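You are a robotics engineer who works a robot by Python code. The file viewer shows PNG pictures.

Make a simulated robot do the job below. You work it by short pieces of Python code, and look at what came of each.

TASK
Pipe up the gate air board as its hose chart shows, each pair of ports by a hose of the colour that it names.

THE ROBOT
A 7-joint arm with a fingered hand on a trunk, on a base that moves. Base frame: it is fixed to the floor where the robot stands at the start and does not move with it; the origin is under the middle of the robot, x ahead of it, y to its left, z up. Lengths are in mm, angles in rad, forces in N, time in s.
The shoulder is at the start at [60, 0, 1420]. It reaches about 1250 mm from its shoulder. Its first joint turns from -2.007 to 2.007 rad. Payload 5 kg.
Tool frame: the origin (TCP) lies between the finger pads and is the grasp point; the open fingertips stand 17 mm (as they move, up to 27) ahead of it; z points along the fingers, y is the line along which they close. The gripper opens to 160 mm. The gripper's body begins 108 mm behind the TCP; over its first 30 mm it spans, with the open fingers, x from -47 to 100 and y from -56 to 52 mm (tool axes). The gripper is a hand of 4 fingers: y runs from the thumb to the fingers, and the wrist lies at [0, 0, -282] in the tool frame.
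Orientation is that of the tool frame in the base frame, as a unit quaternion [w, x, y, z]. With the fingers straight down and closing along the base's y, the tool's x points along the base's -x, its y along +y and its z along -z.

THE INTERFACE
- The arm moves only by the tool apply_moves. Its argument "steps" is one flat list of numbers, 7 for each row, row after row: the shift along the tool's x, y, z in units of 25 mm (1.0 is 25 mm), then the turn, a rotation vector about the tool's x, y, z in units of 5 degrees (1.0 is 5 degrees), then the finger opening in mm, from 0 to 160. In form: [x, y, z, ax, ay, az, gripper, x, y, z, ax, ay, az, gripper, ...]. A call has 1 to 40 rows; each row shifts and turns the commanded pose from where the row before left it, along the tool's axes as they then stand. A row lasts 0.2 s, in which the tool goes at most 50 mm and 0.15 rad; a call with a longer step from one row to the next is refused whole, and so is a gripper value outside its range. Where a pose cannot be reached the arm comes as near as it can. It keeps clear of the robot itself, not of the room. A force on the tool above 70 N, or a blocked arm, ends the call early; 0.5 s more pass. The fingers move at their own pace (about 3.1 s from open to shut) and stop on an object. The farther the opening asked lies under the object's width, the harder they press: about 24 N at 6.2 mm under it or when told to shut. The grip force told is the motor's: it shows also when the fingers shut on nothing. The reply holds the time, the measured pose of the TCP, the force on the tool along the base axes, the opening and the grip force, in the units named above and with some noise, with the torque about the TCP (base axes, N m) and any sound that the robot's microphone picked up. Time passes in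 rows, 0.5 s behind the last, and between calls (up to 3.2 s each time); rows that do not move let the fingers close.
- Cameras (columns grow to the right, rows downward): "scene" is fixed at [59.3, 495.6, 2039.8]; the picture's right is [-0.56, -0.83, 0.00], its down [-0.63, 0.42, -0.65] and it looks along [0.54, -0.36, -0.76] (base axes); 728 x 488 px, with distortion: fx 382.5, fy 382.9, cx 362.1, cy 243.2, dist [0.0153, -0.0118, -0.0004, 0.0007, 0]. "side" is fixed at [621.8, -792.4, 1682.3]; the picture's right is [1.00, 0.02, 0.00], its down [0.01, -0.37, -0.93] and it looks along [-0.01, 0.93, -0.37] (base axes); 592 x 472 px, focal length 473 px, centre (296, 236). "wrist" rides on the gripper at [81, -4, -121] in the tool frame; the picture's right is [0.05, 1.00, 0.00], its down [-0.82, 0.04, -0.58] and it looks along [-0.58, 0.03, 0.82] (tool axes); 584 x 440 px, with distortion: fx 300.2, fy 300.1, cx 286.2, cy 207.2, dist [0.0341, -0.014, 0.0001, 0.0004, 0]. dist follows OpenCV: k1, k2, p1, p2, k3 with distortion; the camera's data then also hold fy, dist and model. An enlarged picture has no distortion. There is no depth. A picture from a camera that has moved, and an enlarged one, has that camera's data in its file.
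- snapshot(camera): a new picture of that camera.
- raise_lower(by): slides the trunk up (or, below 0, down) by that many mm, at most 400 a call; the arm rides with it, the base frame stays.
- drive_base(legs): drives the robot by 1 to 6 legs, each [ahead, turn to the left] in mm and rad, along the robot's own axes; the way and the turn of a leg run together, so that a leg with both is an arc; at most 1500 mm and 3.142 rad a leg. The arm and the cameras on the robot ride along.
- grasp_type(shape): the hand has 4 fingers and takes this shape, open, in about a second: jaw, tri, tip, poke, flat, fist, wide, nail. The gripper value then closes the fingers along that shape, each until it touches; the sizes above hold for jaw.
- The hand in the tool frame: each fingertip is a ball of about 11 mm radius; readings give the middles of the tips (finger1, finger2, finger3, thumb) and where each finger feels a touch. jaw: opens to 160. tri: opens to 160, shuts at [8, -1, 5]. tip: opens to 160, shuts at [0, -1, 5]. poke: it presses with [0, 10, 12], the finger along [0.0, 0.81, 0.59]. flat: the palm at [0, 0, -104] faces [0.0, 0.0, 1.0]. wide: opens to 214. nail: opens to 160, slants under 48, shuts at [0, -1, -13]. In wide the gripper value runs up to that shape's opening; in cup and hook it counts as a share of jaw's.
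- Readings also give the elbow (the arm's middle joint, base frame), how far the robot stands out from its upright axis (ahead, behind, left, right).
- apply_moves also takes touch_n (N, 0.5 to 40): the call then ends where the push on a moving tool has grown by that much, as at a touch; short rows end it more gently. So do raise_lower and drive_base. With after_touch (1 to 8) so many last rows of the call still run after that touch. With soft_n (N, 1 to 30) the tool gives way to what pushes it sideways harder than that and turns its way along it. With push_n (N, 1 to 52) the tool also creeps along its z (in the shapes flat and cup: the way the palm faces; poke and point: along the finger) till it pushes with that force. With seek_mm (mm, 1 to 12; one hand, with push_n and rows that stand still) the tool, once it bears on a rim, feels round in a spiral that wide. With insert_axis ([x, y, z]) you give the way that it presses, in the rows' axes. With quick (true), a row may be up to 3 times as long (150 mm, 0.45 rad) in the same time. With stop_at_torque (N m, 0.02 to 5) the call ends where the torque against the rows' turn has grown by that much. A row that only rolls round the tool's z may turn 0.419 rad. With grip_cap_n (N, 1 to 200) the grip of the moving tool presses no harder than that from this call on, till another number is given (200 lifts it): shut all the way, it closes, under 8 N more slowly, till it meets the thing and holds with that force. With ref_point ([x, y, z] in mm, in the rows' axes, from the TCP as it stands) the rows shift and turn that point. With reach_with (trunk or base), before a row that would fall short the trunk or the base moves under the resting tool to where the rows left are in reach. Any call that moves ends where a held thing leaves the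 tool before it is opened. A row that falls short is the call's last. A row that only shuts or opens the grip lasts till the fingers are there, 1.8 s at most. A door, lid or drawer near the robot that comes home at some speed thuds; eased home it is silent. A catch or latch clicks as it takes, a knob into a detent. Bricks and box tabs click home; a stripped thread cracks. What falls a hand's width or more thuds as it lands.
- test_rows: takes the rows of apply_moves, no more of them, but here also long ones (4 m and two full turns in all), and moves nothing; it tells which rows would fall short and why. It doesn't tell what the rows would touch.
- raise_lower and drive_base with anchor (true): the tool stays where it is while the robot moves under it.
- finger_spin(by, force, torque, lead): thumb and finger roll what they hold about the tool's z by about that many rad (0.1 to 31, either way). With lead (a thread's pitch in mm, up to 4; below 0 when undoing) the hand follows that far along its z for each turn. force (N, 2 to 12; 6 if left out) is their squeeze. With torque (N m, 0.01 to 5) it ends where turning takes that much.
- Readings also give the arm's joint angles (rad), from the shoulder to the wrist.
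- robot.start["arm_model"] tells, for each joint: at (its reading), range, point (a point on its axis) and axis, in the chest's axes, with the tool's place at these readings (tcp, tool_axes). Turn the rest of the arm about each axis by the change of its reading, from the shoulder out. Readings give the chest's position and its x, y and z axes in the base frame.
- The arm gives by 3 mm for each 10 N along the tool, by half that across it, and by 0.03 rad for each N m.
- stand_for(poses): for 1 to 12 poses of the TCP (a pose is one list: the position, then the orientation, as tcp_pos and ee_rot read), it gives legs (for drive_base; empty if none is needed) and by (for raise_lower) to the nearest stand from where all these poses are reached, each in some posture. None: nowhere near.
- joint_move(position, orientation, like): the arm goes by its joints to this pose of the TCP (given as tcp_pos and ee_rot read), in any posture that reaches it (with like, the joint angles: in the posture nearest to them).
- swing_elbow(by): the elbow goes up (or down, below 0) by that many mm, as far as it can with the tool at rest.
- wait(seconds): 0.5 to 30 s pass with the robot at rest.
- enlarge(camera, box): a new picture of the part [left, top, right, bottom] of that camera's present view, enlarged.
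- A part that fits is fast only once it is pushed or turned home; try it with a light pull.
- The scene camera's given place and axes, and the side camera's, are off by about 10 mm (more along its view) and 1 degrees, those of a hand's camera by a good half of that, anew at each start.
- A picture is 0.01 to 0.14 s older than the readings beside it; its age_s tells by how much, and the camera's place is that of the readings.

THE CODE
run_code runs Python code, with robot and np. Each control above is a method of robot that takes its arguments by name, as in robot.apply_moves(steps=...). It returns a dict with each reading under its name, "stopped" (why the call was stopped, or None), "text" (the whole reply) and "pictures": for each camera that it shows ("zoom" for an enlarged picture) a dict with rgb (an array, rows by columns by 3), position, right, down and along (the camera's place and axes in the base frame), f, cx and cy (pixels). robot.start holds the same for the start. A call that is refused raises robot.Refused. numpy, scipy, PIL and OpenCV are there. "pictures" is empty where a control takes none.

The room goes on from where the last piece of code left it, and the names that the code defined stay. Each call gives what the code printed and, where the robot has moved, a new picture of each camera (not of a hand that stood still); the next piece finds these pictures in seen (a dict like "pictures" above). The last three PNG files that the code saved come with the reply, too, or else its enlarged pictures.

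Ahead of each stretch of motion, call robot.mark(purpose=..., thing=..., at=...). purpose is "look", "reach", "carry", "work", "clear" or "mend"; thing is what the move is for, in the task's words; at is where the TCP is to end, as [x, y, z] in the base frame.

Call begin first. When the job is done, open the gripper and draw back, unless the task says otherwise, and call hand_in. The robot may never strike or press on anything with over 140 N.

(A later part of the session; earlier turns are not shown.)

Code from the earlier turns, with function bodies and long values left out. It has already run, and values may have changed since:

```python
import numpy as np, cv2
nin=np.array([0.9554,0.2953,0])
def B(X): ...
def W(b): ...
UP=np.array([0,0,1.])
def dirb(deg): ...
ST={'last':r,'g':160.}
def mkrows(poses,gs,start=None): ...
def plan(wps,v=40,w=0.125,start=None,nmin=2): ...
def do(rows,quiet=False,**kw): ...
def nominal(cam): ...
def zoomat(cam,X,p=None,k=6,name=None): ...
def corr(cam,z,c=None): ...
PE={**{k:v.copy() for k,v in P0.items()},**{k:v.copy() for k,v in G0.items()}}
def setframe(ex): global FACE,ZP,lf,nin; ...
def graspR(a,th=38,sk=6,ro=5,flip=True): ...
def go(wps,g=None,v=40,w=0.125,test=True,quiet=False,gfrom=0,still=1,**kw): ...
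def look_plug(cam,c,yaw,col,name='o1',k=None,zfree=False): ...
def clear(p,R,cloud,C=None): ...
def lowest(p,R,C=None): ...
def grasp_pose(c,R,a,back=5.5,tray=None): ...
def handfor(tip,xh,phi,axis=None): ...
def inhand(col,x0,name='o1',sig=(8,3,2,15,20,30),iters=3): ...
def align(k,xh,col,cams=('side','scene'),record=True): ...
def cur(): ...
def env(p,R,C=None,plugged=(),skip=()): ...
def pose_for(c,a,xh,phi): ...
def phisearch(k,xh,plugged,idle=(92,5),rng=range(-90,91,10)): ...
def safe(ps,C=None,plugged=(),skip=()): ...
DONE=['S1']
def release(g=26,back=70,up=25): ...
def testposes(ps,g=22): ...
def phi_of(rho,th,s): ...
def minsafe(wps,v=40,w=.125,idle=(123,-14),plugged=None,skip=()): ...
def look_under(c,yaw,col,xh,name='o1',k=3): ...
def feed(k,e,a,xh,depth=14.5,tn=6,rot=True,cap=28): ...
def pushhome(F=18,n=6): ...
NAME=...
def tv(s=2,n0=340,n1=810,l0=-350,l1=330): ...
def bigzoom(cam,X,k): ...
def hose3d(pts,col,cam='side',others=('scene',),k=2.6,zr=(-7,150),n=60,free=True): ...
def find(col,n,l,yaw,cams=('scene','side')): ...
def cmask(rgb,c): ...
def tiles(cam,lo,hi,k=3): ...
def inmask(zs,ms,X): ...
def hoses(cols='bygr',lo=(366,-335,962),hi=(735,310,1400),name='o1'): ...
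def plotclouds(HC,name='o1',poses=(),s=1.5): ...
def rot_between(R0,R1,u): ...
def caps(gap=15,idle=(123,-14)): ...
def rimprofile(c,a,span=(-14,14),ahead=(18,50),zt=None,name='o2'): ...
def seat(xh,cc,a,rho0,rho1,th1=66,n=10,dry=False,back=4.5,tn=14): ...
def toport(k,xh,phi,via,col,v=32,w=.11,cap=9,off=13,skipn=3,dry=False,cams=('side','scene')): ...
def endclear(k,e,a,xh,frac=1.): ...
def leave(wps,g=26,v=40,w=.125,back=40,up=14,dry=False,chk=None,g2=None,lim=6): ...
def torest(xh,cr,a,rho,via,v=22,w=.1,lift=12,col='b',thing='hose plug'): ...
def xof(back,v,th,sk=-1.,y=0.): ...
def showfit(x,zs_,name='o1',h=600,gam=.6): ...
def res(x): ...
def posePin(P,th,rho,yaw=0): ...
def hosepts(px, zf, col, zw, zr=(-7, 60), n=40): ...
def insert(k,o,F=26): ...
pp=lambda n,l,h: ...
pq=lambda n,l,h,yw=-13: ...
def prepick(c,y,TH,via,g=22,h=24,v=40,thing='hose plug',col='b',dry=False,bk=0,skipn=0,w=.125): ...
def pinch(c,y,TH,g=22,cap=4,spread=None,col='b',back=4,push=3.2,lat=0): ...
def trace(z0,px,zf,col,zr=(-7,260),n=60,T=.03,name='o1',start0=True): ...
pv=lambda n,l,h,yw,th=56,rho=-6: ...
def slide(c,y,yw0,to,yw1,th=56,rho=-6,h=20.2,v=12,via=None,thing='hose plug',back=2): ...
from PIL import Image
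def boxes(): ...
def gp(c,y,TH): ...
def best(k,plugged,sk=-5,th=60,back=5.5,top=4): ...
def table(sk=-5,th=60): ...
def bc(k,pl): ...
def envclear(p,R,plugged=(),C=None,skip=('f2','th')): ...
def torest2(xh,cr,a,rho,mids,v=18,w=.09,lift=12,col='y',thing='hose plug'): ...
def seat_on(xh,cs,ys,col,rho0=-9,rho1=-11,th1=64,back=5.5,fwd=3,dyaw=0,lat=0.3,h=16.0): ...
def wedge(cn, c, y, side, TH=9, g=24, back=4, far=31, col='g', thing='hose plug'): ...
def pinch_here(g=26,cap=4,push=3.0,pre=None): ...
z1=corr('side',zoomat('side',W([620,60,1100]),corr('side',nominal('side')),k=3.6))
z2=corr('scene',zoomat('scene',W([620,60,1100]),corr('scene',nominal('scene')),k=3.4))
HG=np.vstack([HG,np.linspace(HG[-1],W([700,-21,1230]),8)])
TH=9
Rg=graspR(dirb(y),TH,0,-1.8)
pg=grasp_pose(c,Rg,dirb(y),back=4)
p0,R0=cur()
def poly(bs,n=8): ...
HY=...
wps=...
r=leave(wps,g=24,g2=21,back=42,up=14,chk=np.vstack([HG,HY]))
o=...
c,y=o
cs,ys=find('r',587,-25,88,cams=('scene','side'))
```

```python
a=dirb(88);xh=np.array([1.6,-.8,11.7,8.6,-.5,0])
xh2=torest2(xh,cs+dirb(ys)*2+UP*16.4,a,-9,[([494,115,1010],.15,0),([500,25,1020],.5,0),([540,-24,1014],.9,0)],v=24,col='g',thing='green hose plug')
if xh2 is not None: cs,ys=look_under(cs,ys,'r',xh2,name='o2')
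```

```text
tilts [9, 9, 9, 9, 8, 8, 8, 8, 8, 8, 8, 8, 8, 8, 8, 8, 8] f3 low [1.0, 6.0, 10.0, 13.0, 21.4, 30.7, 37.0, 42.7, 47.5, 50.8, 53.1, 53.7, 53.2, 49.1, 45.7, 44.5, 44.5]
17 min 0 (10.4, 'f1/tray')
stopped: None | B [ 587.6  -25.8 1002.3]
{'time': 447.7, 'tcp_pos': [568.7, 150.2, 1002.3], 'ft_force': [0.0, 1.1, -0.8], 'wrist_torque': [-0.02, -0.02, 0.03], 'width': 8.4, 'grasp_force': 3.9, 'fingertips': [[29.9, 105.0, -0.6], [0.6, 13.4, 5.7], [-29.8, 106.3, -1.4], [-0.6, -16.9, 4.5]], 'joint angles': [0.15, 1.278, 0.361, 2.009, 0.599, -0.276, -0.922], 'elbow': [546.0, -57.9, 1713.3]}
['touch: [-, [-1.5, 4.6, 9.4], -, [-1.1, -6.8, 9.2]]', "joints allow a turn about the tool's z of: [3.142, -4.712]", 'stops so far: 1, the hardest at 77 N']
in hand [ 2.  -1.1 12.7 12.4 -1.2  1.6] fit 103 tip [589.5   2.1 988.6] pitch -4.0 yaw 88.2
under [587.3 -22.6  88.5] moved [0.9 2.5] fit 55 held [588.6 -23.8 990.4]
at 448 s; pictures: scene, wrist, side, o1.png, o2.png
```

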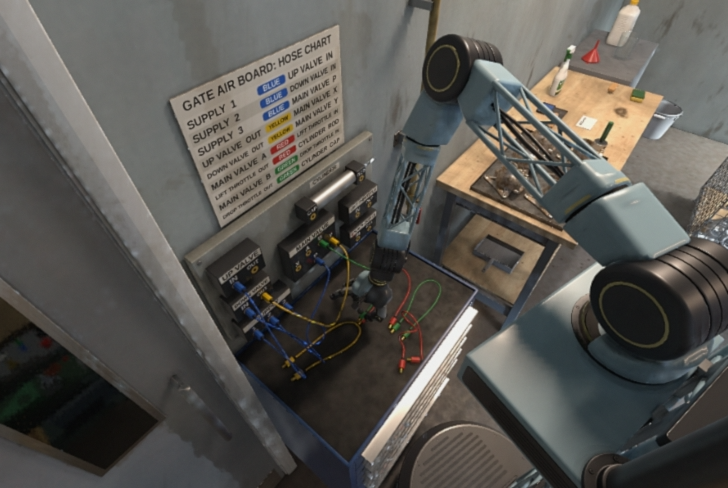

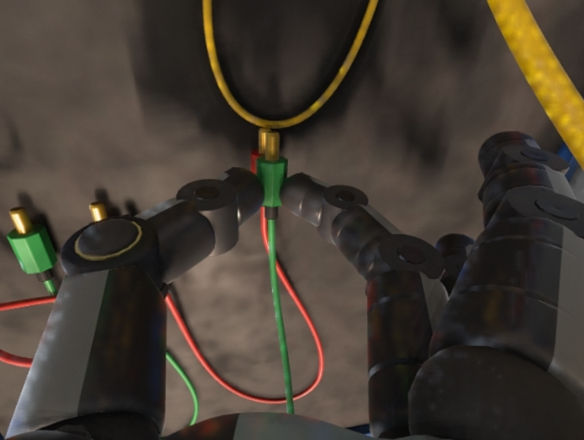

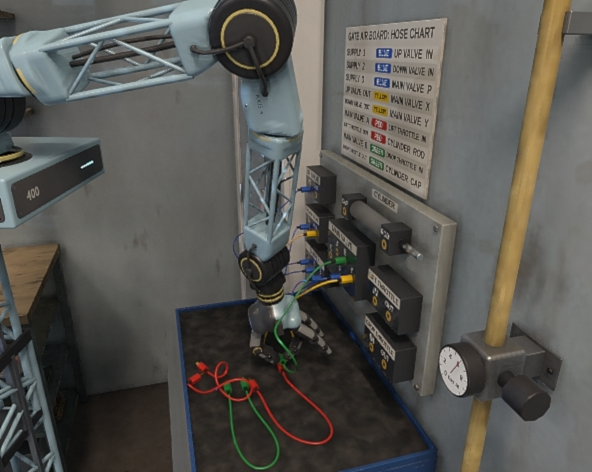

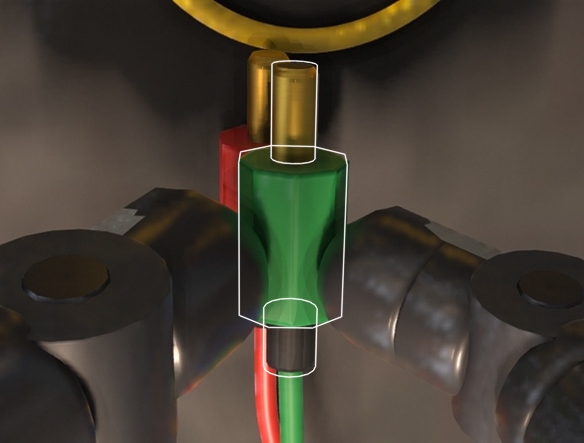

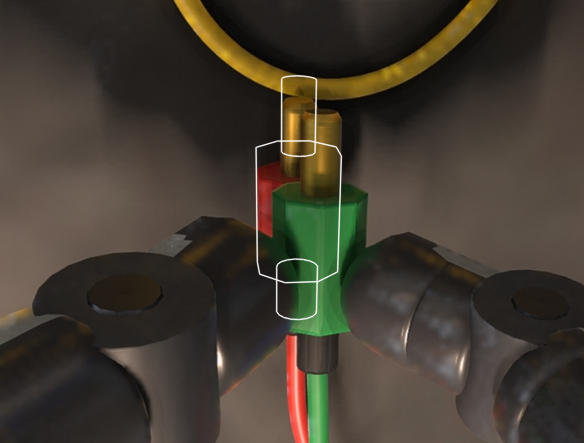

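```python
cs=W([587.2,-25.8,ZP]);ys=89
x2=seat_on(xh2,cs,ys,'g',dyaw=0,back=5.8,th1=64)
```

```text
low {'f2': 16.3, 'th': 8.0, 'f1': 68.7, 'f3': 15.5, 'cam': 108.0, 'palm': 21.8} env (np.float64(21.7), 'palm', 'tray') (np.float64(51.7), 'f1', 'tray')
stopped: None | B [586.6 -31.4 984.9]
{'time': 451.9, 'tcp_pos': [569.4, 144.6, 984.9], 'ft_force': [-0.1, 0.2, 0.6], 'wrist_torque': [0.0, 0.0, 0.0], 'width': 7.7, 'grasp_force': 1.7, 'fingertips': [[29.9, 118.4, -10.9], [0.3, 13.7, 5.9], [-30.5, 118.2, -9.1], [-0.6, -16.9, 4.5]], 'joint angles': [0.733, 1.737, 0.604, 1.545, 0.262, 0.728, -1.187], 'elbow': [440.5, -307.3, 1488.8]}
['touch: [-, [-1.0, 7.6, 5.2], -, [-0.3, -8.2, 4.9]]', "joints allow a turn about the tool's z of: [4.712, -0.698]", 'stops so far: 1, the hardest at 77 N']
in hand [ 2.5 -1.2  9.3 57.4 -6.1  5.7] fit 35 tip [583.9   1.2 985.9] pitch 5.9 yaw 93.7
at 452 s; pictures: scene, wrist, side, o1.png
```

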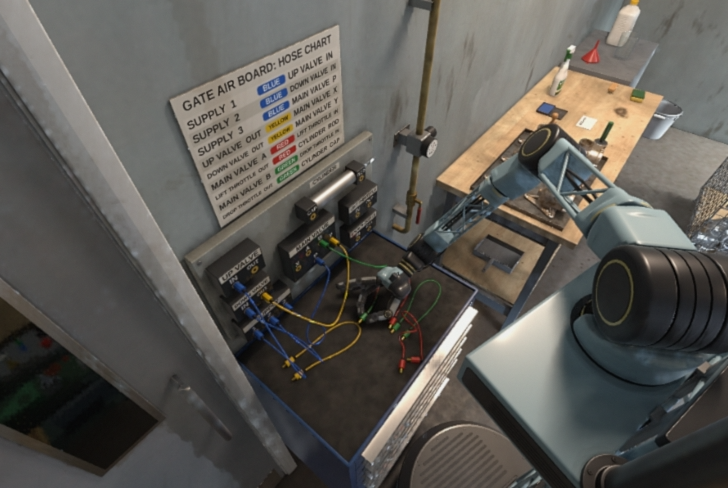

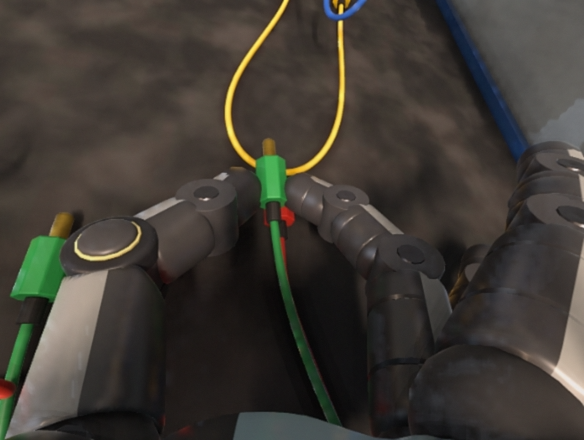

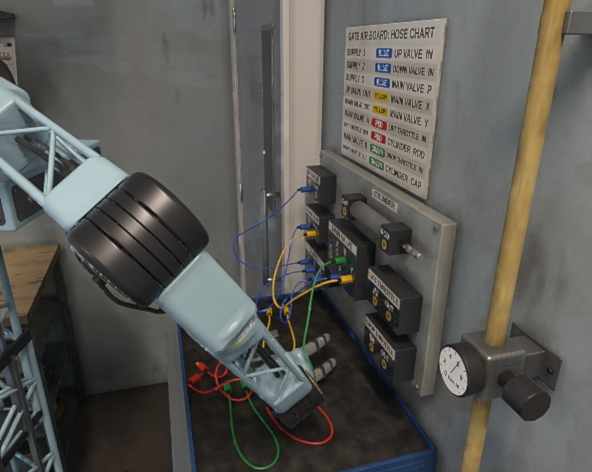

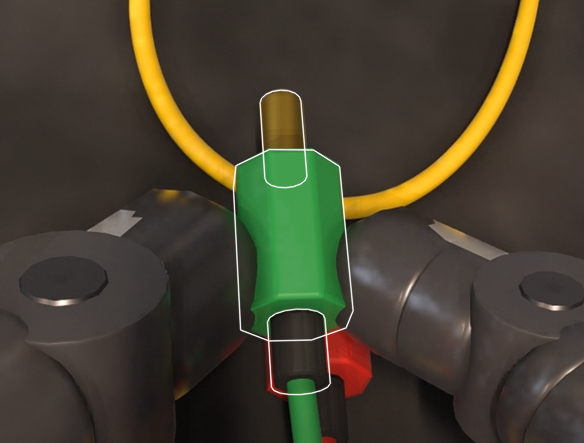

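```python
xh=x2.copy()
phisearch('TI',xh,DONE,idle=(94,4.5),rng=range(0,91,10))
phi=45;pi,Ri=handfor(PE['TI']-nin*13,xh,phi);p0,R0=cur()
full=[(p0+W([-3,2,22]),R0),(W([525,-8,1065]),rot_between(R0,Ri,.03)),(W([488,-12,1135]),rot_between(R0,Ri,.3)),(W([500,-105,1150]),rot_between(R0,Ri,.72)),(W([585,-182,1112]),rot_between(R0,Ri,.97)),(pi-nin*22,Ri),(pi,Ri)]
ps=plan(full,36,.11);print(len(ps),robot.test_rows(steps=mkrows(ps,[0]*len(ps)))['text'][:250]);print([x[0] for x in safe(ps,None,DONE)])
print([tuple(B(p+R@[30,94,4]).round().astype(int).tolist()) for p,R in ps[::2]])
```

```text
TI 0:-2(f1/drop) 10:-2(f1/drop) 20:4(f1/drop) 30:17(f1/drop) 40:22(th/drop) 50:22(th/drop) 60:22(th/drop) 70:22(th/drop) 80:22(th/drop) 90:22(th/drop)
24 every row is in reach
fingertips at the last pose, as now bent (base frame): [[740.0, -60.0, 1027.0], [721.0, 26.0, 1092.0], [697.0, -28.0, 1000.0], [718.0, 42.0, 1118.0]]
[11.6, 34.9, 59.5, 79.4, 93.1, 101.8, 107.9, 114.8, 119.6, 117.0, 114.3, 111.4, 108.4, 105.3, 102.1, 98.1, 87.8, 73.7, 60.8, 53.5, 49.6, 47.5, 36.2, 28.9]
[(674, -22, 1037), (638, -9, 1085), (606, -9, 1120), (588, -28, 1143), (578, -53, 1145), (570, -88, 1137), (562, -129, 1127), (555, -168, 1115), (558, -207, 1094), (585, -248, 1060), (637, -262, 1044), (694, -262, 1041)]
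at 452 s; pictures: scene, wrist, side
```

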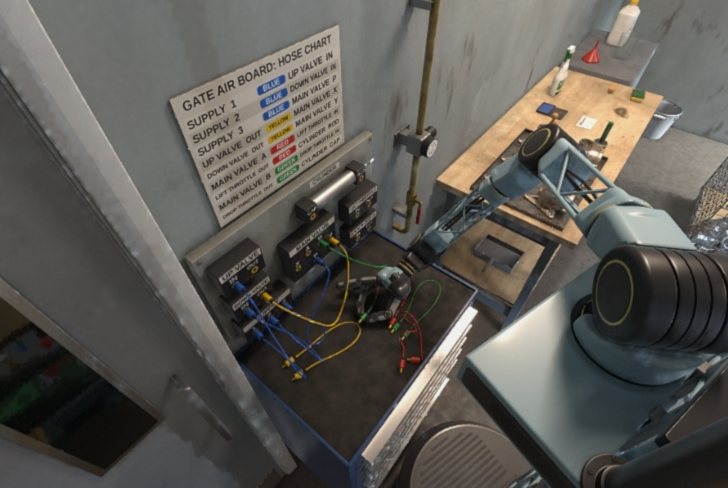

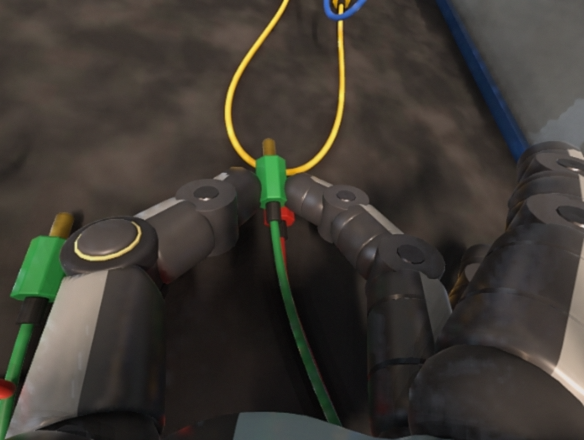

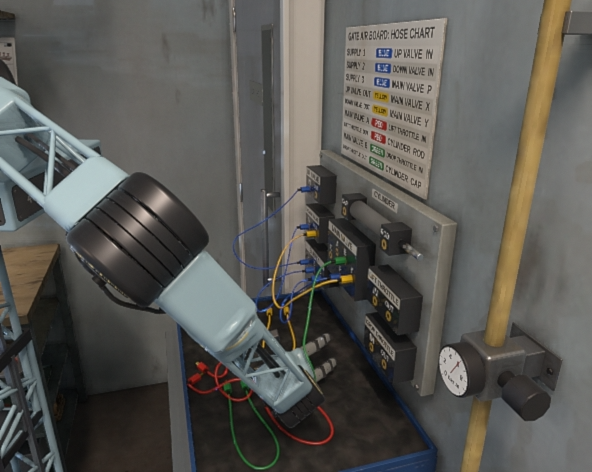

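```python
Rm=lambda yw,ph:handfor(np.zeros(3),xh,ph,axis=dirb(yw))[1]
full=[(p0+W([-3,2,22]),R0),(W([525,-2,1068]),Rm(88,-22)),(W([480,-5,1150]),Rm(58,-15)),(W([495,-105,1160]),Rm(20,22)),(W([585,-182,1114]),Rm(2,43)),(pi-nin*22,Ri),(pi,Ri)]
ps=plan(full,36,.12);t=robot.test_rows(steps=mkrows(ps,[0]*len(ps)))['text'];print(len(ps),t[:250])
if t.startswith('every'):
    robot.mark(purpose='carry',thing='green hose to '+NAME['TI'],at=[float(x) for x in pi])
    r=go(full[:3],g=0,v=36,w=.12,grip_cap_n=28,still=0)
    z1=corr('side',zoomat('side',W([600,-30,1120]),corr('side',nominal('side')),k=3));Image.fromarray(z1['rgb']).save('o1.png')
    z2=corr('scene',zoomat('scene',W([600,-30,1120]),corr('scene',nominal('scene')),k=3.4));Image.fromarray(z2['rgb']).save('o2.png')
```

```text
24 every row is in reach
fingertips at the last pose, as now bent (base frame): [[740.0, -61.0, 1027.0], [721.0, 25.0, 1092.0], [697.0, -29.0, 1000.0], [718.0, 42.0, 1118.0]]
stopped: None | B [ 479.3   -3.9 1150.2]
{'time': 454.3, 'tcp_pos': [458.7, 138.9, 1150.2], 'ft_force': [-0.3, 0.3, -0.4], 'wrist_torque': [0.01, -0.05, -0.01], 'width': 7.2, 'grasp_force': 10.9, 'fingertips': [[29.5, 99.0, 3.0], [0.7, 13.4, 6.5], [-30.5, 94.7, 4.5], [-0.4, -16.5, 3.0]], 'joint angles': [1.344, 1.735, 0.778, 2.386, 0.372, -0.201, -1.173], 'elbow': [198.4, -466.6, 1491.1]}
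['touch: [-, [0.1, 6.5, 4.9], -, [0.0, -8.7, 5.5]]', "joints allow a turn about the tool's z of: [1.222, -4.363]", 'stops so far: 1, the hardest at 77 N']
err [-0.7  1.1  0.2] [ 0.3  -0.27  0.25]
at 454 s; pictures: scene, wrist, side, o1.png, o2.png
```

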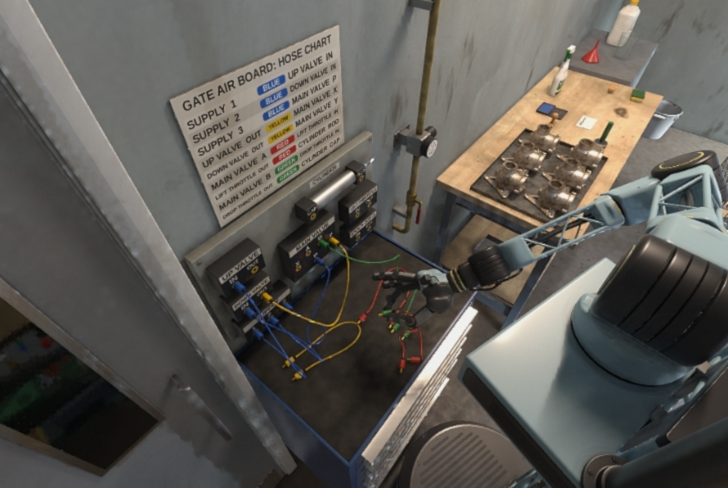

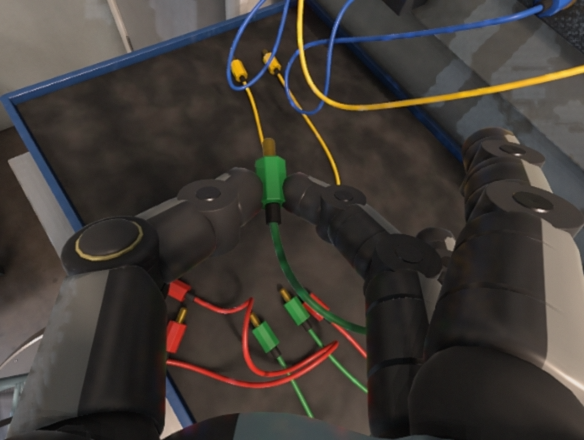

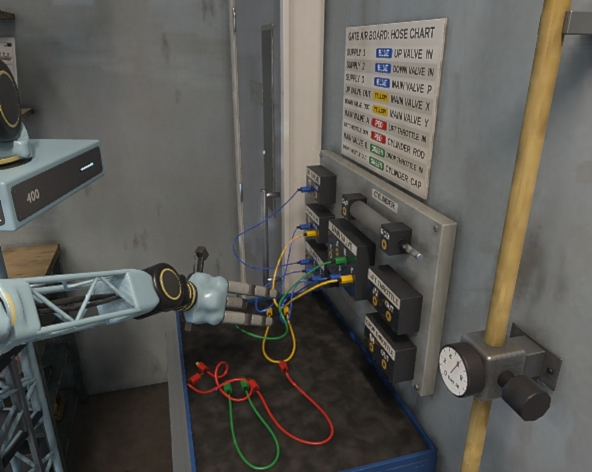

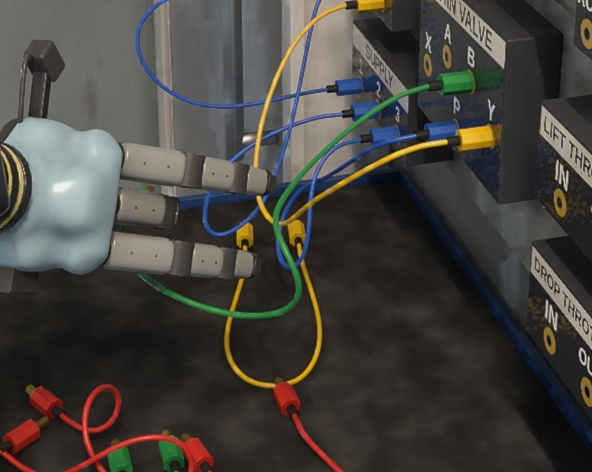

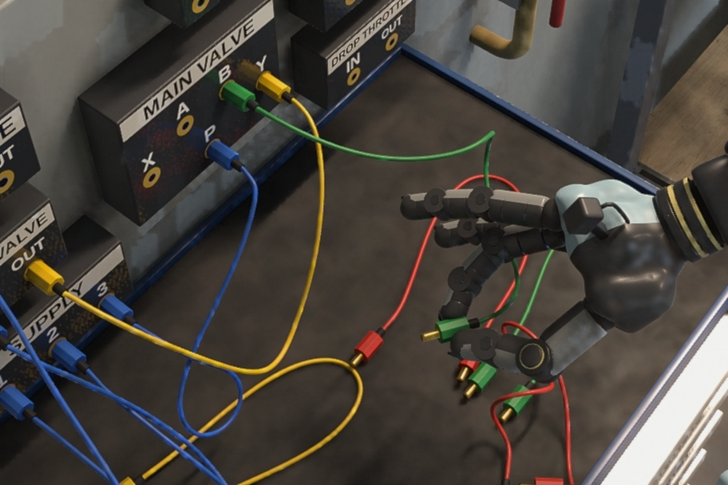

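```python
HG=trace(z1,[(432,88),(400,100),(360,125),(320,160),(290,195),(277,220),(283,255),(296,285),(292,306),(262,315),(220,313),(180,298),(148,278)],[z2],'g',zr=(60,275),start0=False,name='o1')
print(np.array([B(x) for x in HG[::4]]).round())
p,R=cur();print([B(p+R@t).round() for t in np.array(ST['last']['fingertips'])])
```

```text
[[ 709.  -23. 1230.]
 [ 684.  -26. 1226.]
 [ 661.  -31. 1219.]
 [ 639.  -42. 1212.]
 [ 617.  -57. 1205.]
 [ 594.  -75. 1200.]
 [ 574.  -99. 1196.]
 [ 559. -130. 1194.]
 [ 557. -149. 1182.]
 [ 564. -158. 1164.]
 [ 559. -150. 1139.]
 [ 544. -120. 1118.]
 [ 532.  -72. 1091.]
 [ 518.  -30. 1075.]
 [ 497.  -32. 1092.]]
[array([ 564.,  -51., 1183.]), array([ 492.,   -9., 1148.]), array([ 546.,  -75., 1131.]), array([ 466.,    6., 1146.])]
at 454 s; pictures: o1.png
```

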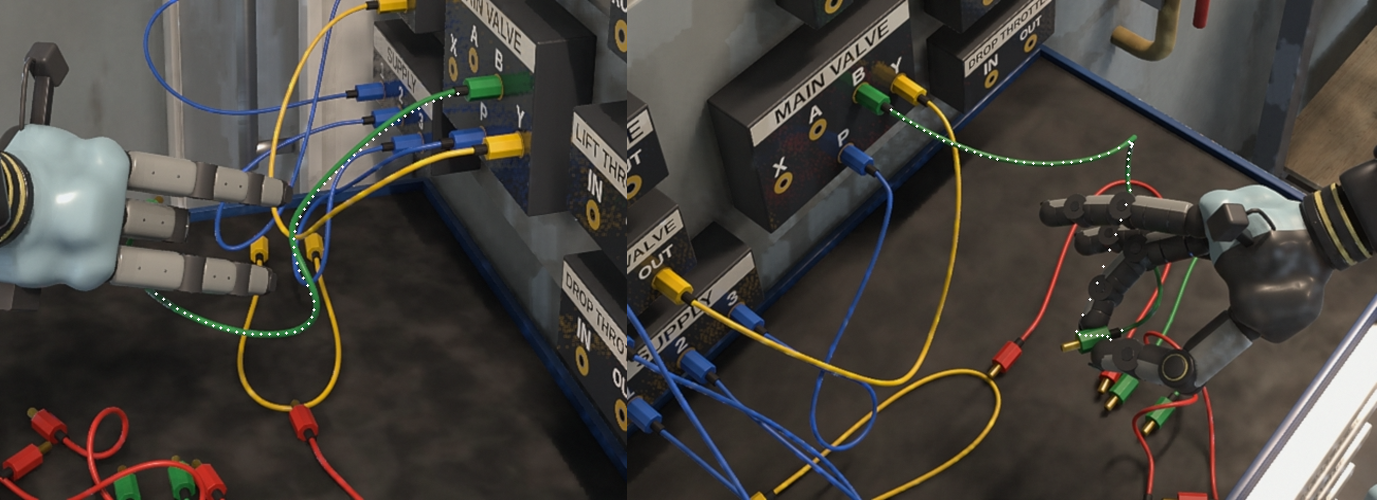

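```python
def toport2(k,xh,phi,wps,col,v=34,w=.12,cap=28,off=13,cams=('side','scene'),dry=False,chk=None):
    pi,Ri=handfor(PE[k]-nin*off,xh,phi);wps=list(wps)+[(pi-nin*22,Ri),(pi,Ri)]
    ps=plan(wps,v=v,w=w);sf=safe(ps,None,DONE);i=2+int(np.argmin([x[0] for x in sf[2:]]));print(len(ps),'min',i,sf[i],[x[0] for x in sf])
    if chk is not None: print('hose',[min(clear(a_,b_,chk,caps(idle=(94,4.5))).values()) for a_,b_ in ps])
    if dry: print(robot.test_rows(steps=mkrows(ps,[0]*len(ps)))['text'][:200]);return None
    if sf[i][0]<6: print('not moved');return None
    robot.mark(purpose='carry',thing={'b':'blue','y':'yellow','g':'green','r':'red'}[col]+' hose to '+NAME[k],at=[float(x) for x in pi])
    r=go(wps,g=0,v=v,w=w,grip_cap_n=cap)
    if r is None or r['stopped']: return None
    xh=inhand(col,xh,sig=(4,2,3,10,8,30));e,a,dx=align(k,xh,col,cams=cams);return xh,e,a
o=toport2('TI',xh,45,[(W([468,-55,1195]),Rm(34,-5)),(W([497,-175,1188]),Rm(10,22)),(W([580,-200,1128]),Rm(0,42))],'g',chk=HG[:40])
```

```text
18 min 17 (28.9, 'th/drop') [129.6, 132.1, 139.1, 151.0, 166.0, 179.0, 171.0, 163.1, 155.3, 147.7, 131.2, 103.8, 78.2, 64.1, 53.4, 47.7, 35.7, 28.9]
hose [31.6, 25.2, 20.3, 20.1, 20.1, 26.2, 48.4, 64.8, 61.4, 47.9, 29.5, 11.1, 11.0, 17.0, 22.1, 30.8, 27.3, 27.8]
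stopped: None | B [ 695.9 -186.4 1105.3]
{'time': 462.0, 'tcp_pos': [719.8, 29.1, 1105.3], 'ft_force': [0.6, -0.2, 0.1], 'wrist_torque': [0.01, 0.01, -0.03], 'width': 6.6, 'grasp_force': 10.8, 'fingertips': [[30.3, 94.3, 5.0], [0.7, 13.4, 6.5], [-29.7, 92.7, 4.2], [-0.4, -16.5, 3.0]], 'joint angles': [1.267, 1.902, 0.955, 1.897, -0.803, -0.115, 1.363], 'elbow': [232.3, -432.4, 1428.1]}
['touch: [-, [-0.4, 7.6, 4.8], -, [-0.8, -9.1, 4.5]]', "joints allow a turn about the tool's z of: [0.0, -6.283]", 'stops so far: 1, the hardest at 77 N']
err [ 3.6  1.6 -0.1] [-0.03  0.04  0.2 ]
in hand [ 1.8 -1.2 10.1 53.2 -5.5  3.2] fit 21 tip [ 729.8 -184.6 1101.9] pitch 1.8 yaw -3.5
wrist ring off [1.1 1.3] q 0.68; side ring off [ 0.1 -0.1] q 0.56; scene ring off [-0.  -0.1] q 0.54; side depth 3.6 score 0.76 lever 0.0; scene depth -1.2 score 0.49 lever 0.87; 
port - tip [ 9.8 -0.3  0.3] depth shift -1.2
at 462 s; pictures: scene, wrist, side, o1.png, o2.png
```

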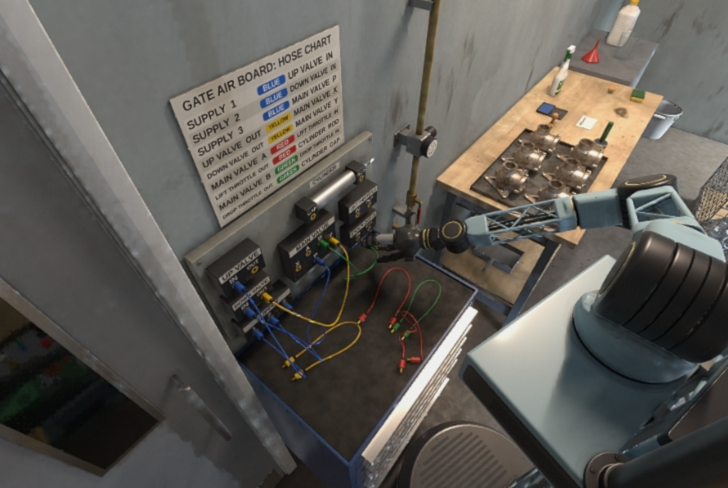

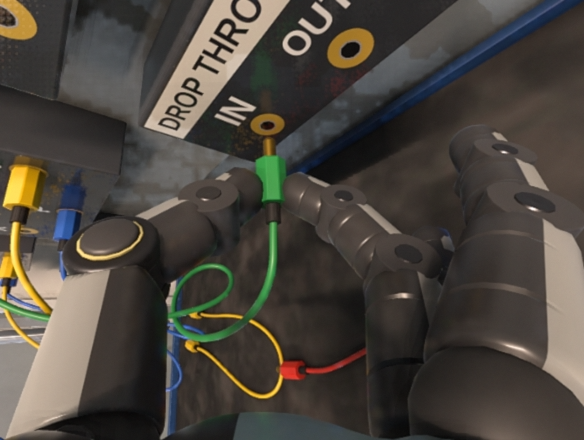

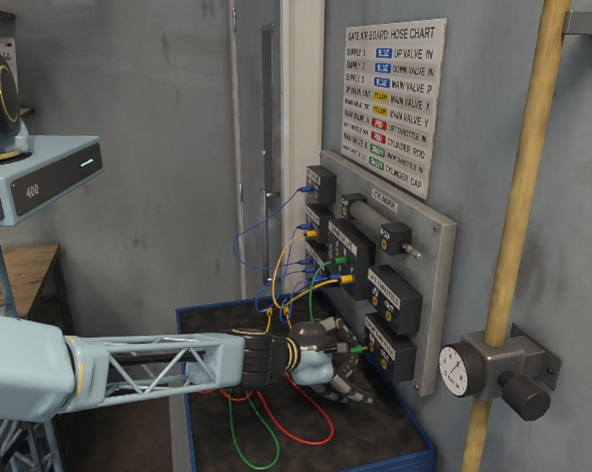

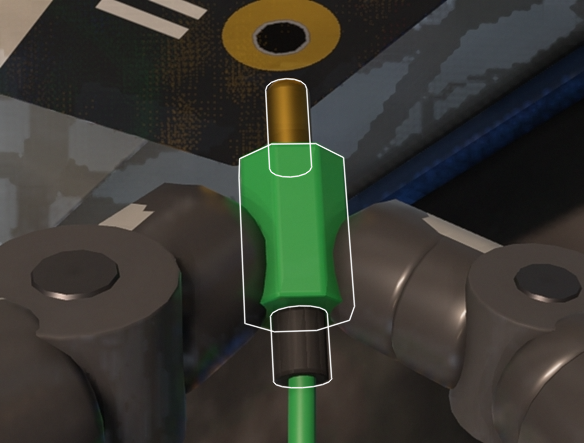

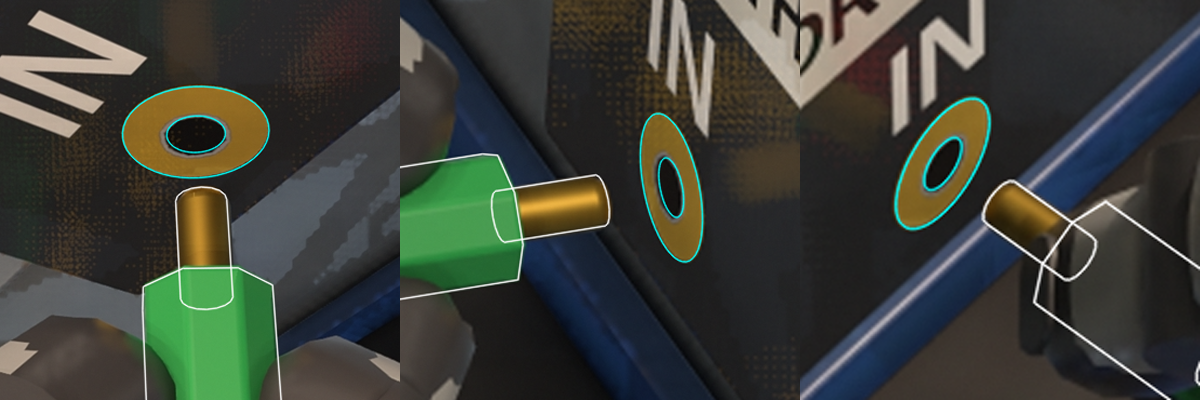

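```python
r=insert('TI',o)
```

```text
{'f2': (7.3, 'drop'), 'th': (3.3, 'drop'), 'f1': (32.7, 'drop'), 'f3': (44.4, 'tray'), 'cam': (61.0, 'lift'), 'palm': (81.0, 'drop')}
stopped: stopped in row 11: the force on the tool changed by as much as was asked; the commanded pose now lies on the row's line, as far along as the tool got | B [ 715.5 -186.6 1107. ]
{'time': 465.1, 'tcp_pos': [738.6, 34.8, 1107.0], 'ft_force': [-1.1, -0.4, 0.1], 'wrist_torque': [0.02, 0.02, -0.02], 'width': 7.4, 'grasp_force': 23.8, 'fingertips': [[29.2, 94.9, 3.9], [0.3, 12.3, 5.6], [-30.1, 94.9, 3.8], [-0.2, -15.7, 3.3]], 'joint angles': [1.213, 1.876, 0.988, 1.841, -0.77, -0.028, 1.379], 'elbow': [256.4, -426.4, 1437.0]}
['touch: [-, [-0.7, 7.9, 5.4], -, [-0.1, -8.0, 3.9]]', "joints allow a turn about the tool's z of: [1.571, -6.283]", 'stops so far: 1, the hardest at 77 N', "stopped in row 11: the force on the tool changed by as much as was asked; the commanded pose now lies on the row's line, as far along as the tool got"]
stem in by 10.9
stopped: None | B [ 720.8 -187.  1107.3]
{'time': 466.6, 'tcp_pos': [743.8, 36.0, 1107.3], 'ft_force': [-22.0, -5.6, 0.3], 'wrist_torque': [0.05, -0.1, 0.08], 'width': 8.5, 'grasp_force': 24.0, 'fingertips': [[30.3, 94.6, 5.3], [-0.3, 12.0, 5.4], [-30.0, 94.5, 4.2], [0.5, -14.4, 2.7]], 'joint angles': [1.201, 1.883, 1.002, 1.82, -0.764, -0.01, 1.375], 'elbow': [263.3, -425.7, 1434.4]}
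['mean force: [-14.14, -3.13, 0.12]', 'touch: [-, [-0.3, 7.7, 4.7], -, [1.4, -10.1, 6.7]]', "joints allow a turn about the tool's z of: [0.175, -6.283]", 'heard: snap', 'stops so far: 1, the hardest at 77 N']
['S1', 'S2', 'DI', 'UI', 'P', 'S3', 'Y', 'DO', 'B', 'TI']
at 467 s; pictures: scene, wrist, side, o2.png
```

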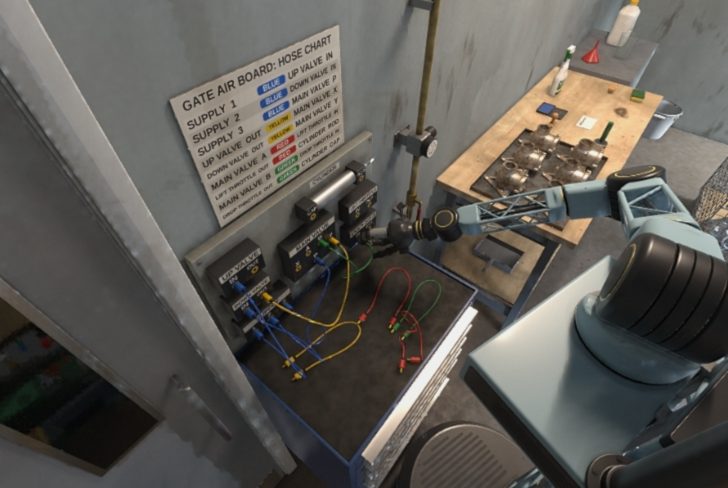

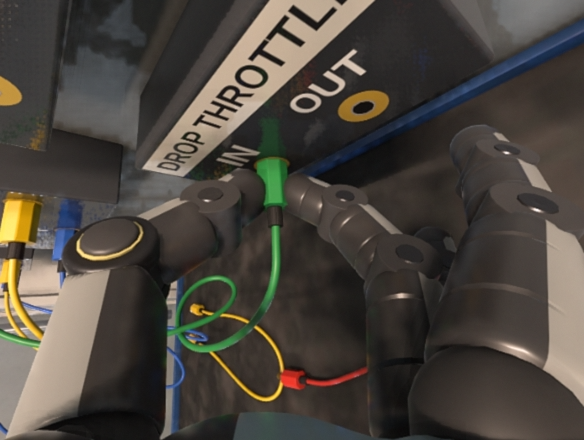

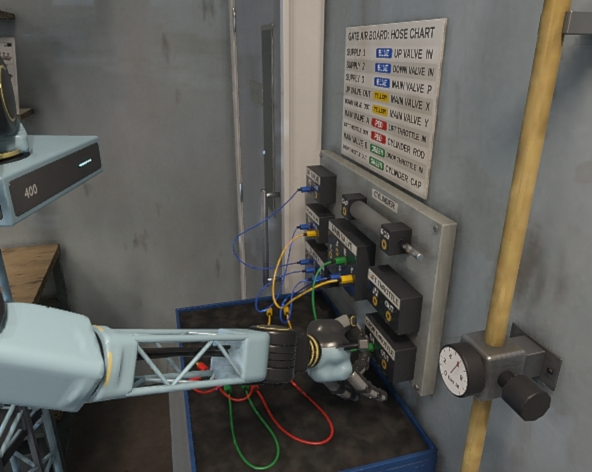

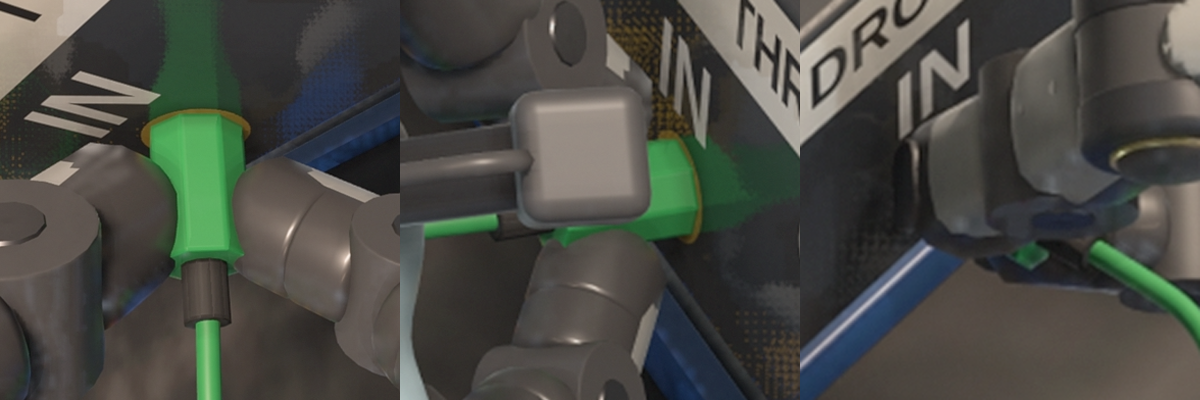

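```python
ca,ya=find('y',667,223,79);cb,yb=find('y',618,236,80)
z2=corr('scene',zoomat('scene',W([640,190,1020]),corr('scene',nominal('scene')),k=5));Image.fromarray(z2['rgb']).save('o2.png')
z1=corr('side',zoomat('side',W([640,150,1050]),corr('side',nominal('side')),k=4.5));Image.fromarray(z1['rgb']).save('o1.png')
```

```text
scene plug [667.1 223.5  81.5] moved [0.1 0.5] fit 151
side plug [666.9 224.6  79.3] moved [-0.1  1.6] fit 100
scene plug [617.9 238.2  77. ] moved [-0.1  2.2] fit 216
side plug [616.9 231.2  75.3] moved [-1.1 -4.8] fit 89
at 467 s; pictures: o2.png, o1.png
```

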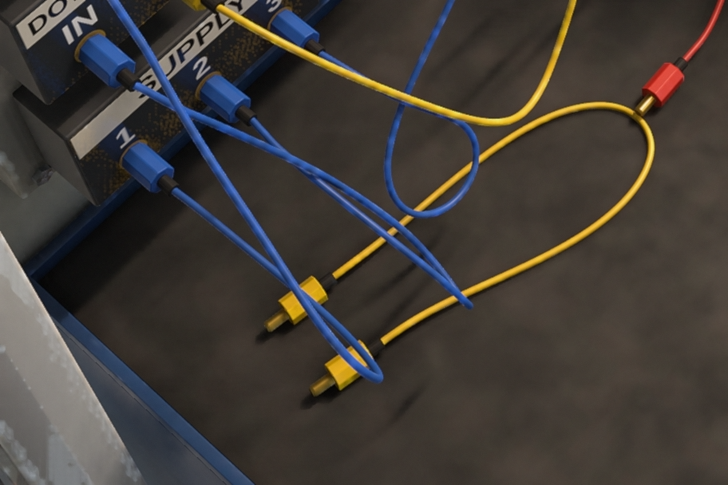

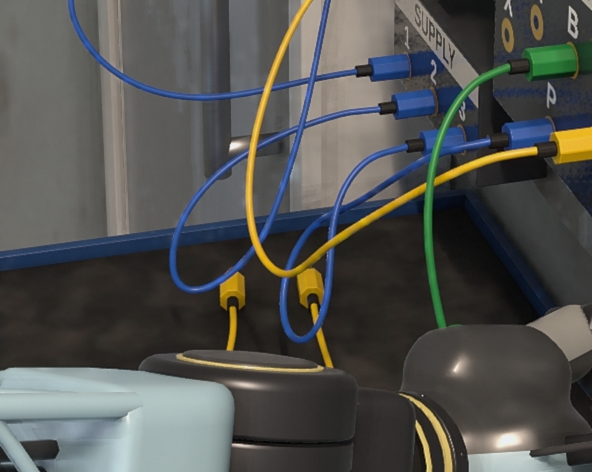

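```python
p0,R0=cur();Rr=pv(520,224,40,3,rho=-8)[1]
app=[(W([590,-200,1150]),rot_between(R0,Rr,.1)),(W([505,-20,1130]),rot_between(R0,Rr,.6)),(pv(495,170,75,10,th=50,rho=-8)),pv(560,224,38,3,rho=-8),pv(693,223,34,3,rho=-8)]
rk=[pv(693,223,17.5,3,rho=-8),pv(640,227,17.5,5,rho=-8),pv(570,238,17,12,th=50,rho=-7),pv(472,254,16,22,th=34,rho=-5)]
for w_ in rk: print(lowest(*w_,caps(gap=4)))
print(env(*app[-1],caps(gap=4),DONE))
HG=poly([(706,-21,1230),(660,-35,1205),(635,-60,1130),(640,-90,1060),(640,-150,1085),(670,-185,1103)])
leave(app,g=24,g2=4,back=42,up=12,dry=True,chk=np.vstack([HG,HY]))
ps=plan(rk,v=22,w=.07,start=app[-1]);ps0=plan(app,40,.125);print(robot.test_rows(steps=mkrows(ps0[::2]+ps[::2]+[ps[-1]],[4]*60))['text'][:300])
```

```text
{'f2': 8.7, 'th': 4.2, 'f1': 60.4, 'f3': 11.1, 'cam': 118.0, 'palm': 38.0}
{'f2': 8.7, 'th': 4.2, 'f1': 60.4, 'f3': 11.1, 'cam': 118.0, 'palm': 38.0}
{'f2': 8.0, 'th': 4.0, 'f1': 57.1, 'f3': 11.5, 'cam': 126.9, 'palm': 52.6}
{'f2': 6.3, 'th': 3.7, 'f1': 48.4, 'f3': 15.0, 'cam': 144.0, 'palm': 84.9}
{'f2': (25.1, 'tray'), 'th': (20.5, 'tray'), 'f1': (34.9, 'S3'), 'f3': (27.5, 'tray'), 'cam': (63.6, 'S1'), 'palm': (54.4, 'tray')}
rows 25 min clear 19 (19.1, 'th/tray') [60.2, 72.8, 79.0, 85.3, 91.1, 96.7, 102.2, 107.2, 105.7, 99.1, 89.7, 80.0, 62.3, 43.0, 26.2, 21.9, 20.3, 19.4, 19.2, 19.1, 19.1]
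hose [40.3, 38.0, 33.9, 33.5, 54.9, 79.5, 89.7, 98.6, 98.9, 103.6, 101.2, 103.0, 103.5, 102.3, 94.9, 78.4, 61.3, 44.2, 32.6, 28.9, 33.3, 40.5, 42.4, 42.4]
every row is in reach
fingertips at the last pose, as now bent (base frame): [[464.0, 331.0, 1000.0], [395.0, 377.0, 976.0], [427.0, 297.0, 968.0], [377.0, 397.0, 976.0]]
at 467 s; pictures: scene, wrist, side
```

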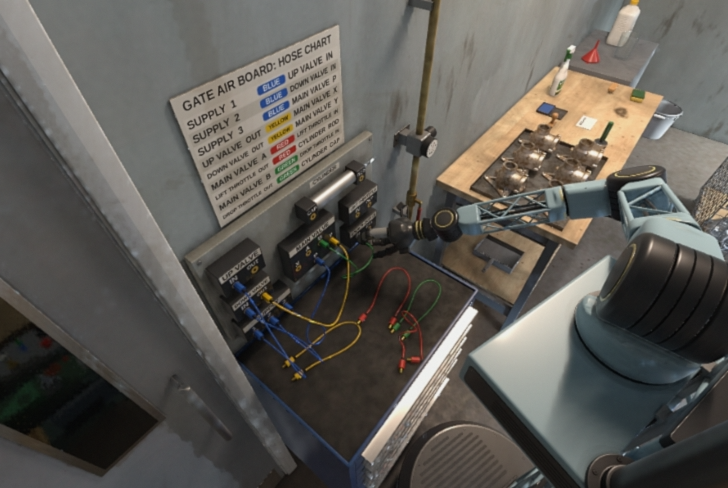

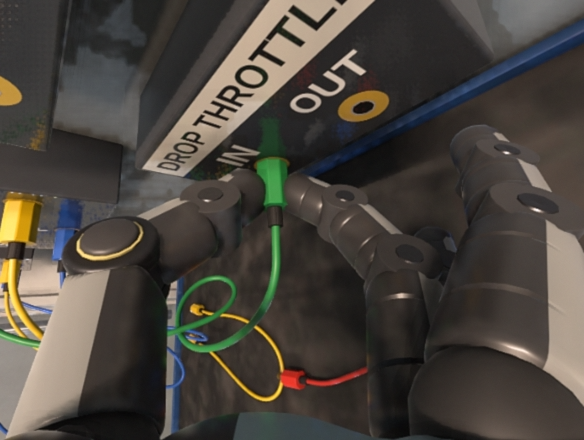

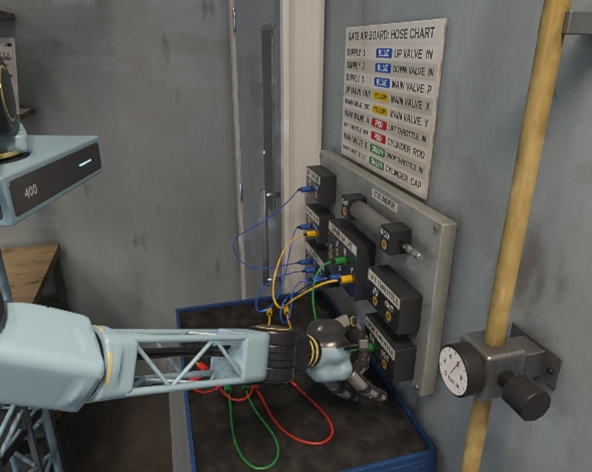

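```python
r=leave(app,g=24,g2=4,back=42,up=12,v=38)
z1=corr('side',zoomat('side',W([640,190,1050]),corr('side',nominal('side')),k=4));Image.fromarray(z1['rgb']).save('o1.png')
z2=corr('scene',zoomat('scene',W([640,200,1020]),corr('scene',nominal('scene')),k=4.5));Image.fromarray(z2['rgb']).save('o2.png')
```

```text
rows 26 min clear 20 (19.1, 'th/tray') [56.4, 71.5, 77.7, 83.8, 89.5, 94.8, 100.1, 105.4, 107.2, 103.0, 95.3, 86.0, 76.0, 57.4, 38.4, 24.4, 21.7, 20.2, 19.4, 19.2, 19.1, 19.1]
stopped: None | B [687.7 222.9 996.8]
{'time': 472.4, 'tcp_pos': [590.2, 417.4, 996.8], 'ft_force': [-0.4, 0.0, -0.8], 'wrist_torque': [0.0, -0.02, -0.02], 'width': 4.6, 'grasp_force': 0.1, 'fingertips': [[30.0, 124.8, -14.5], [0.5, 12.2, 6.5], [-29.5, 125.1, -15.4], [-0.3, -15.3, 3.4]], 'joint angles': [-0.038, 1.838, 0.764, 1.822, 0.086, -1.463, 0.555], 'elbow': [531.7, 49.5, 1450.5]}
["joints allow a turn about the tool's z of: [0.349, -5.061]", 'stops so far: 1, the hardest at 77 N']
err [-1.2 -0.3 -0.4]
at 473 s; pictures: scene, wrist, side, o1.png, o2.png
```

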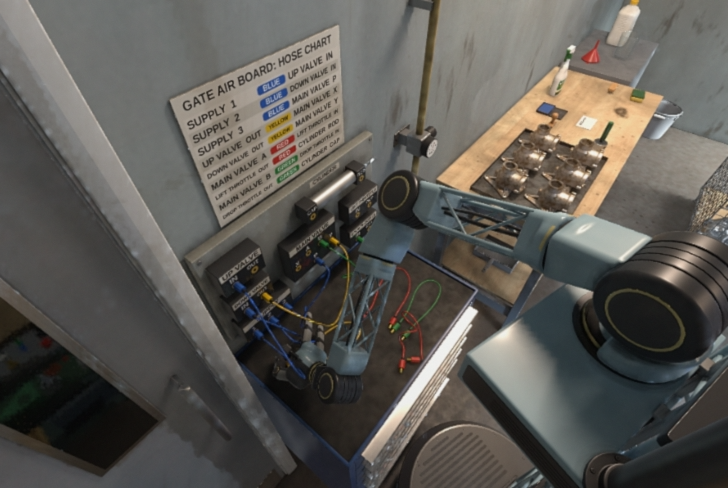

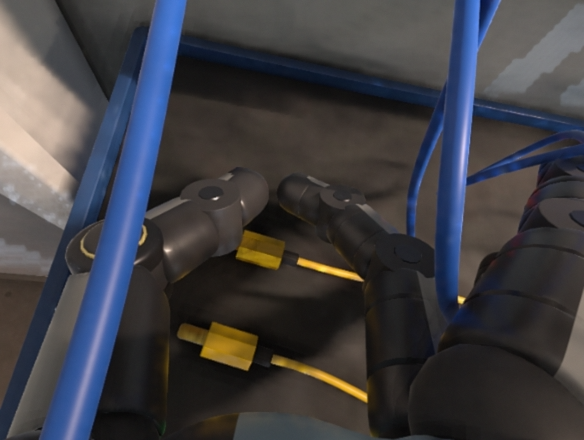

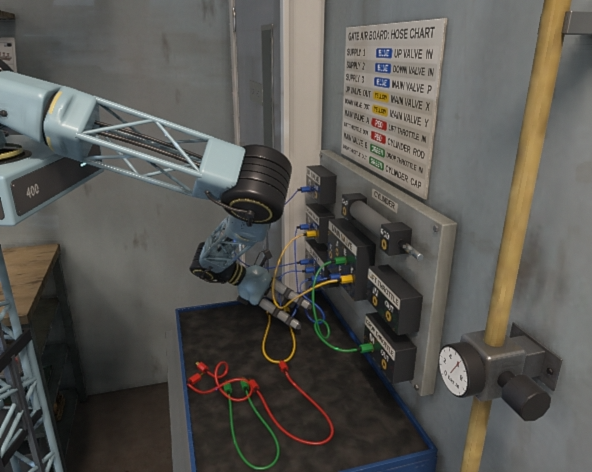

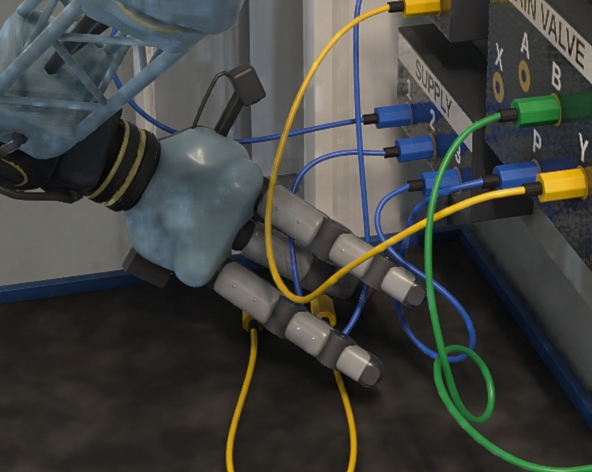

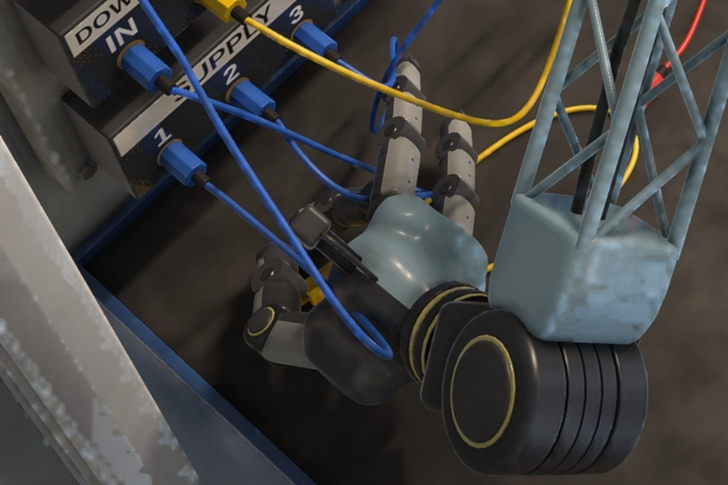

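```python
ca,ya=look_plug('wrist',ca,ya,'y',name=None)
L0=B(ca)[1]+1.5
rk=[pv(640,L0+4,17.5,4,rho=-8),pv(570,L0+14,17,11,th=50,rho=-7),pv(478,L0+26,16,21,th=34,rho=-5)]
p0,R0=cur();ps=plan([pv(692,L0,17.5,2,rho=-8)],v=8,start=(p0,R0));ps+=plan(rk,v=18,w=.07,start=ps[-1]);ps+=[ps[-1]]
rows=mkrows(ps,[4]*len(ps),start=(p0,R0));t=robot.test_rows(steps=rows)['text'];print(len(ps),t[:100])
if t.startswith('every'):
    robot.mark(purpose='work',thing='yellow hose: rake its plugs out from under the blue hoses',at=[float(x) for x in ps[-1][0]])
    r=do(rows);tv()
```

```text
wrist plug [665.3 222.7  79.8] moved [-1.9 -0.8] fit 32
19 every row is in reach
fingertips at the last pose, as now bent (base frame): [[468.0, 296.0, 1021.0]
stopped: None | B [474.7 250.3 980.7]
{'time': 476.6, 'tcp_pos': [378.7, 380.2, 980.7], 'ft_force': [0.7, 0.8, 0.4], 'wrist_torque': [0.02, -0.03, -0.02], 'width': 4.6, 'grasp_force': 0.2, 'fingertips': [[30.0, 124.8, -14.5], [0.5, 12.2, 6.5], [-29.5, 125.1, -15.4], [-0.3, -15.3, 3.4]], 'joint angles': [-0.035, 1.803, 0.703, 2.161, 0.243, -1.358, 0.447], 'elbow': [538.8, 45.9, 1463.0]}
["joints allow a turn about the tool's z of: [0.349, -4.712]", 'stops so far: 1, the hardest at 77 N']
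at 477 s; pictures: scene, wrist, side, o1.png, o2.png
```

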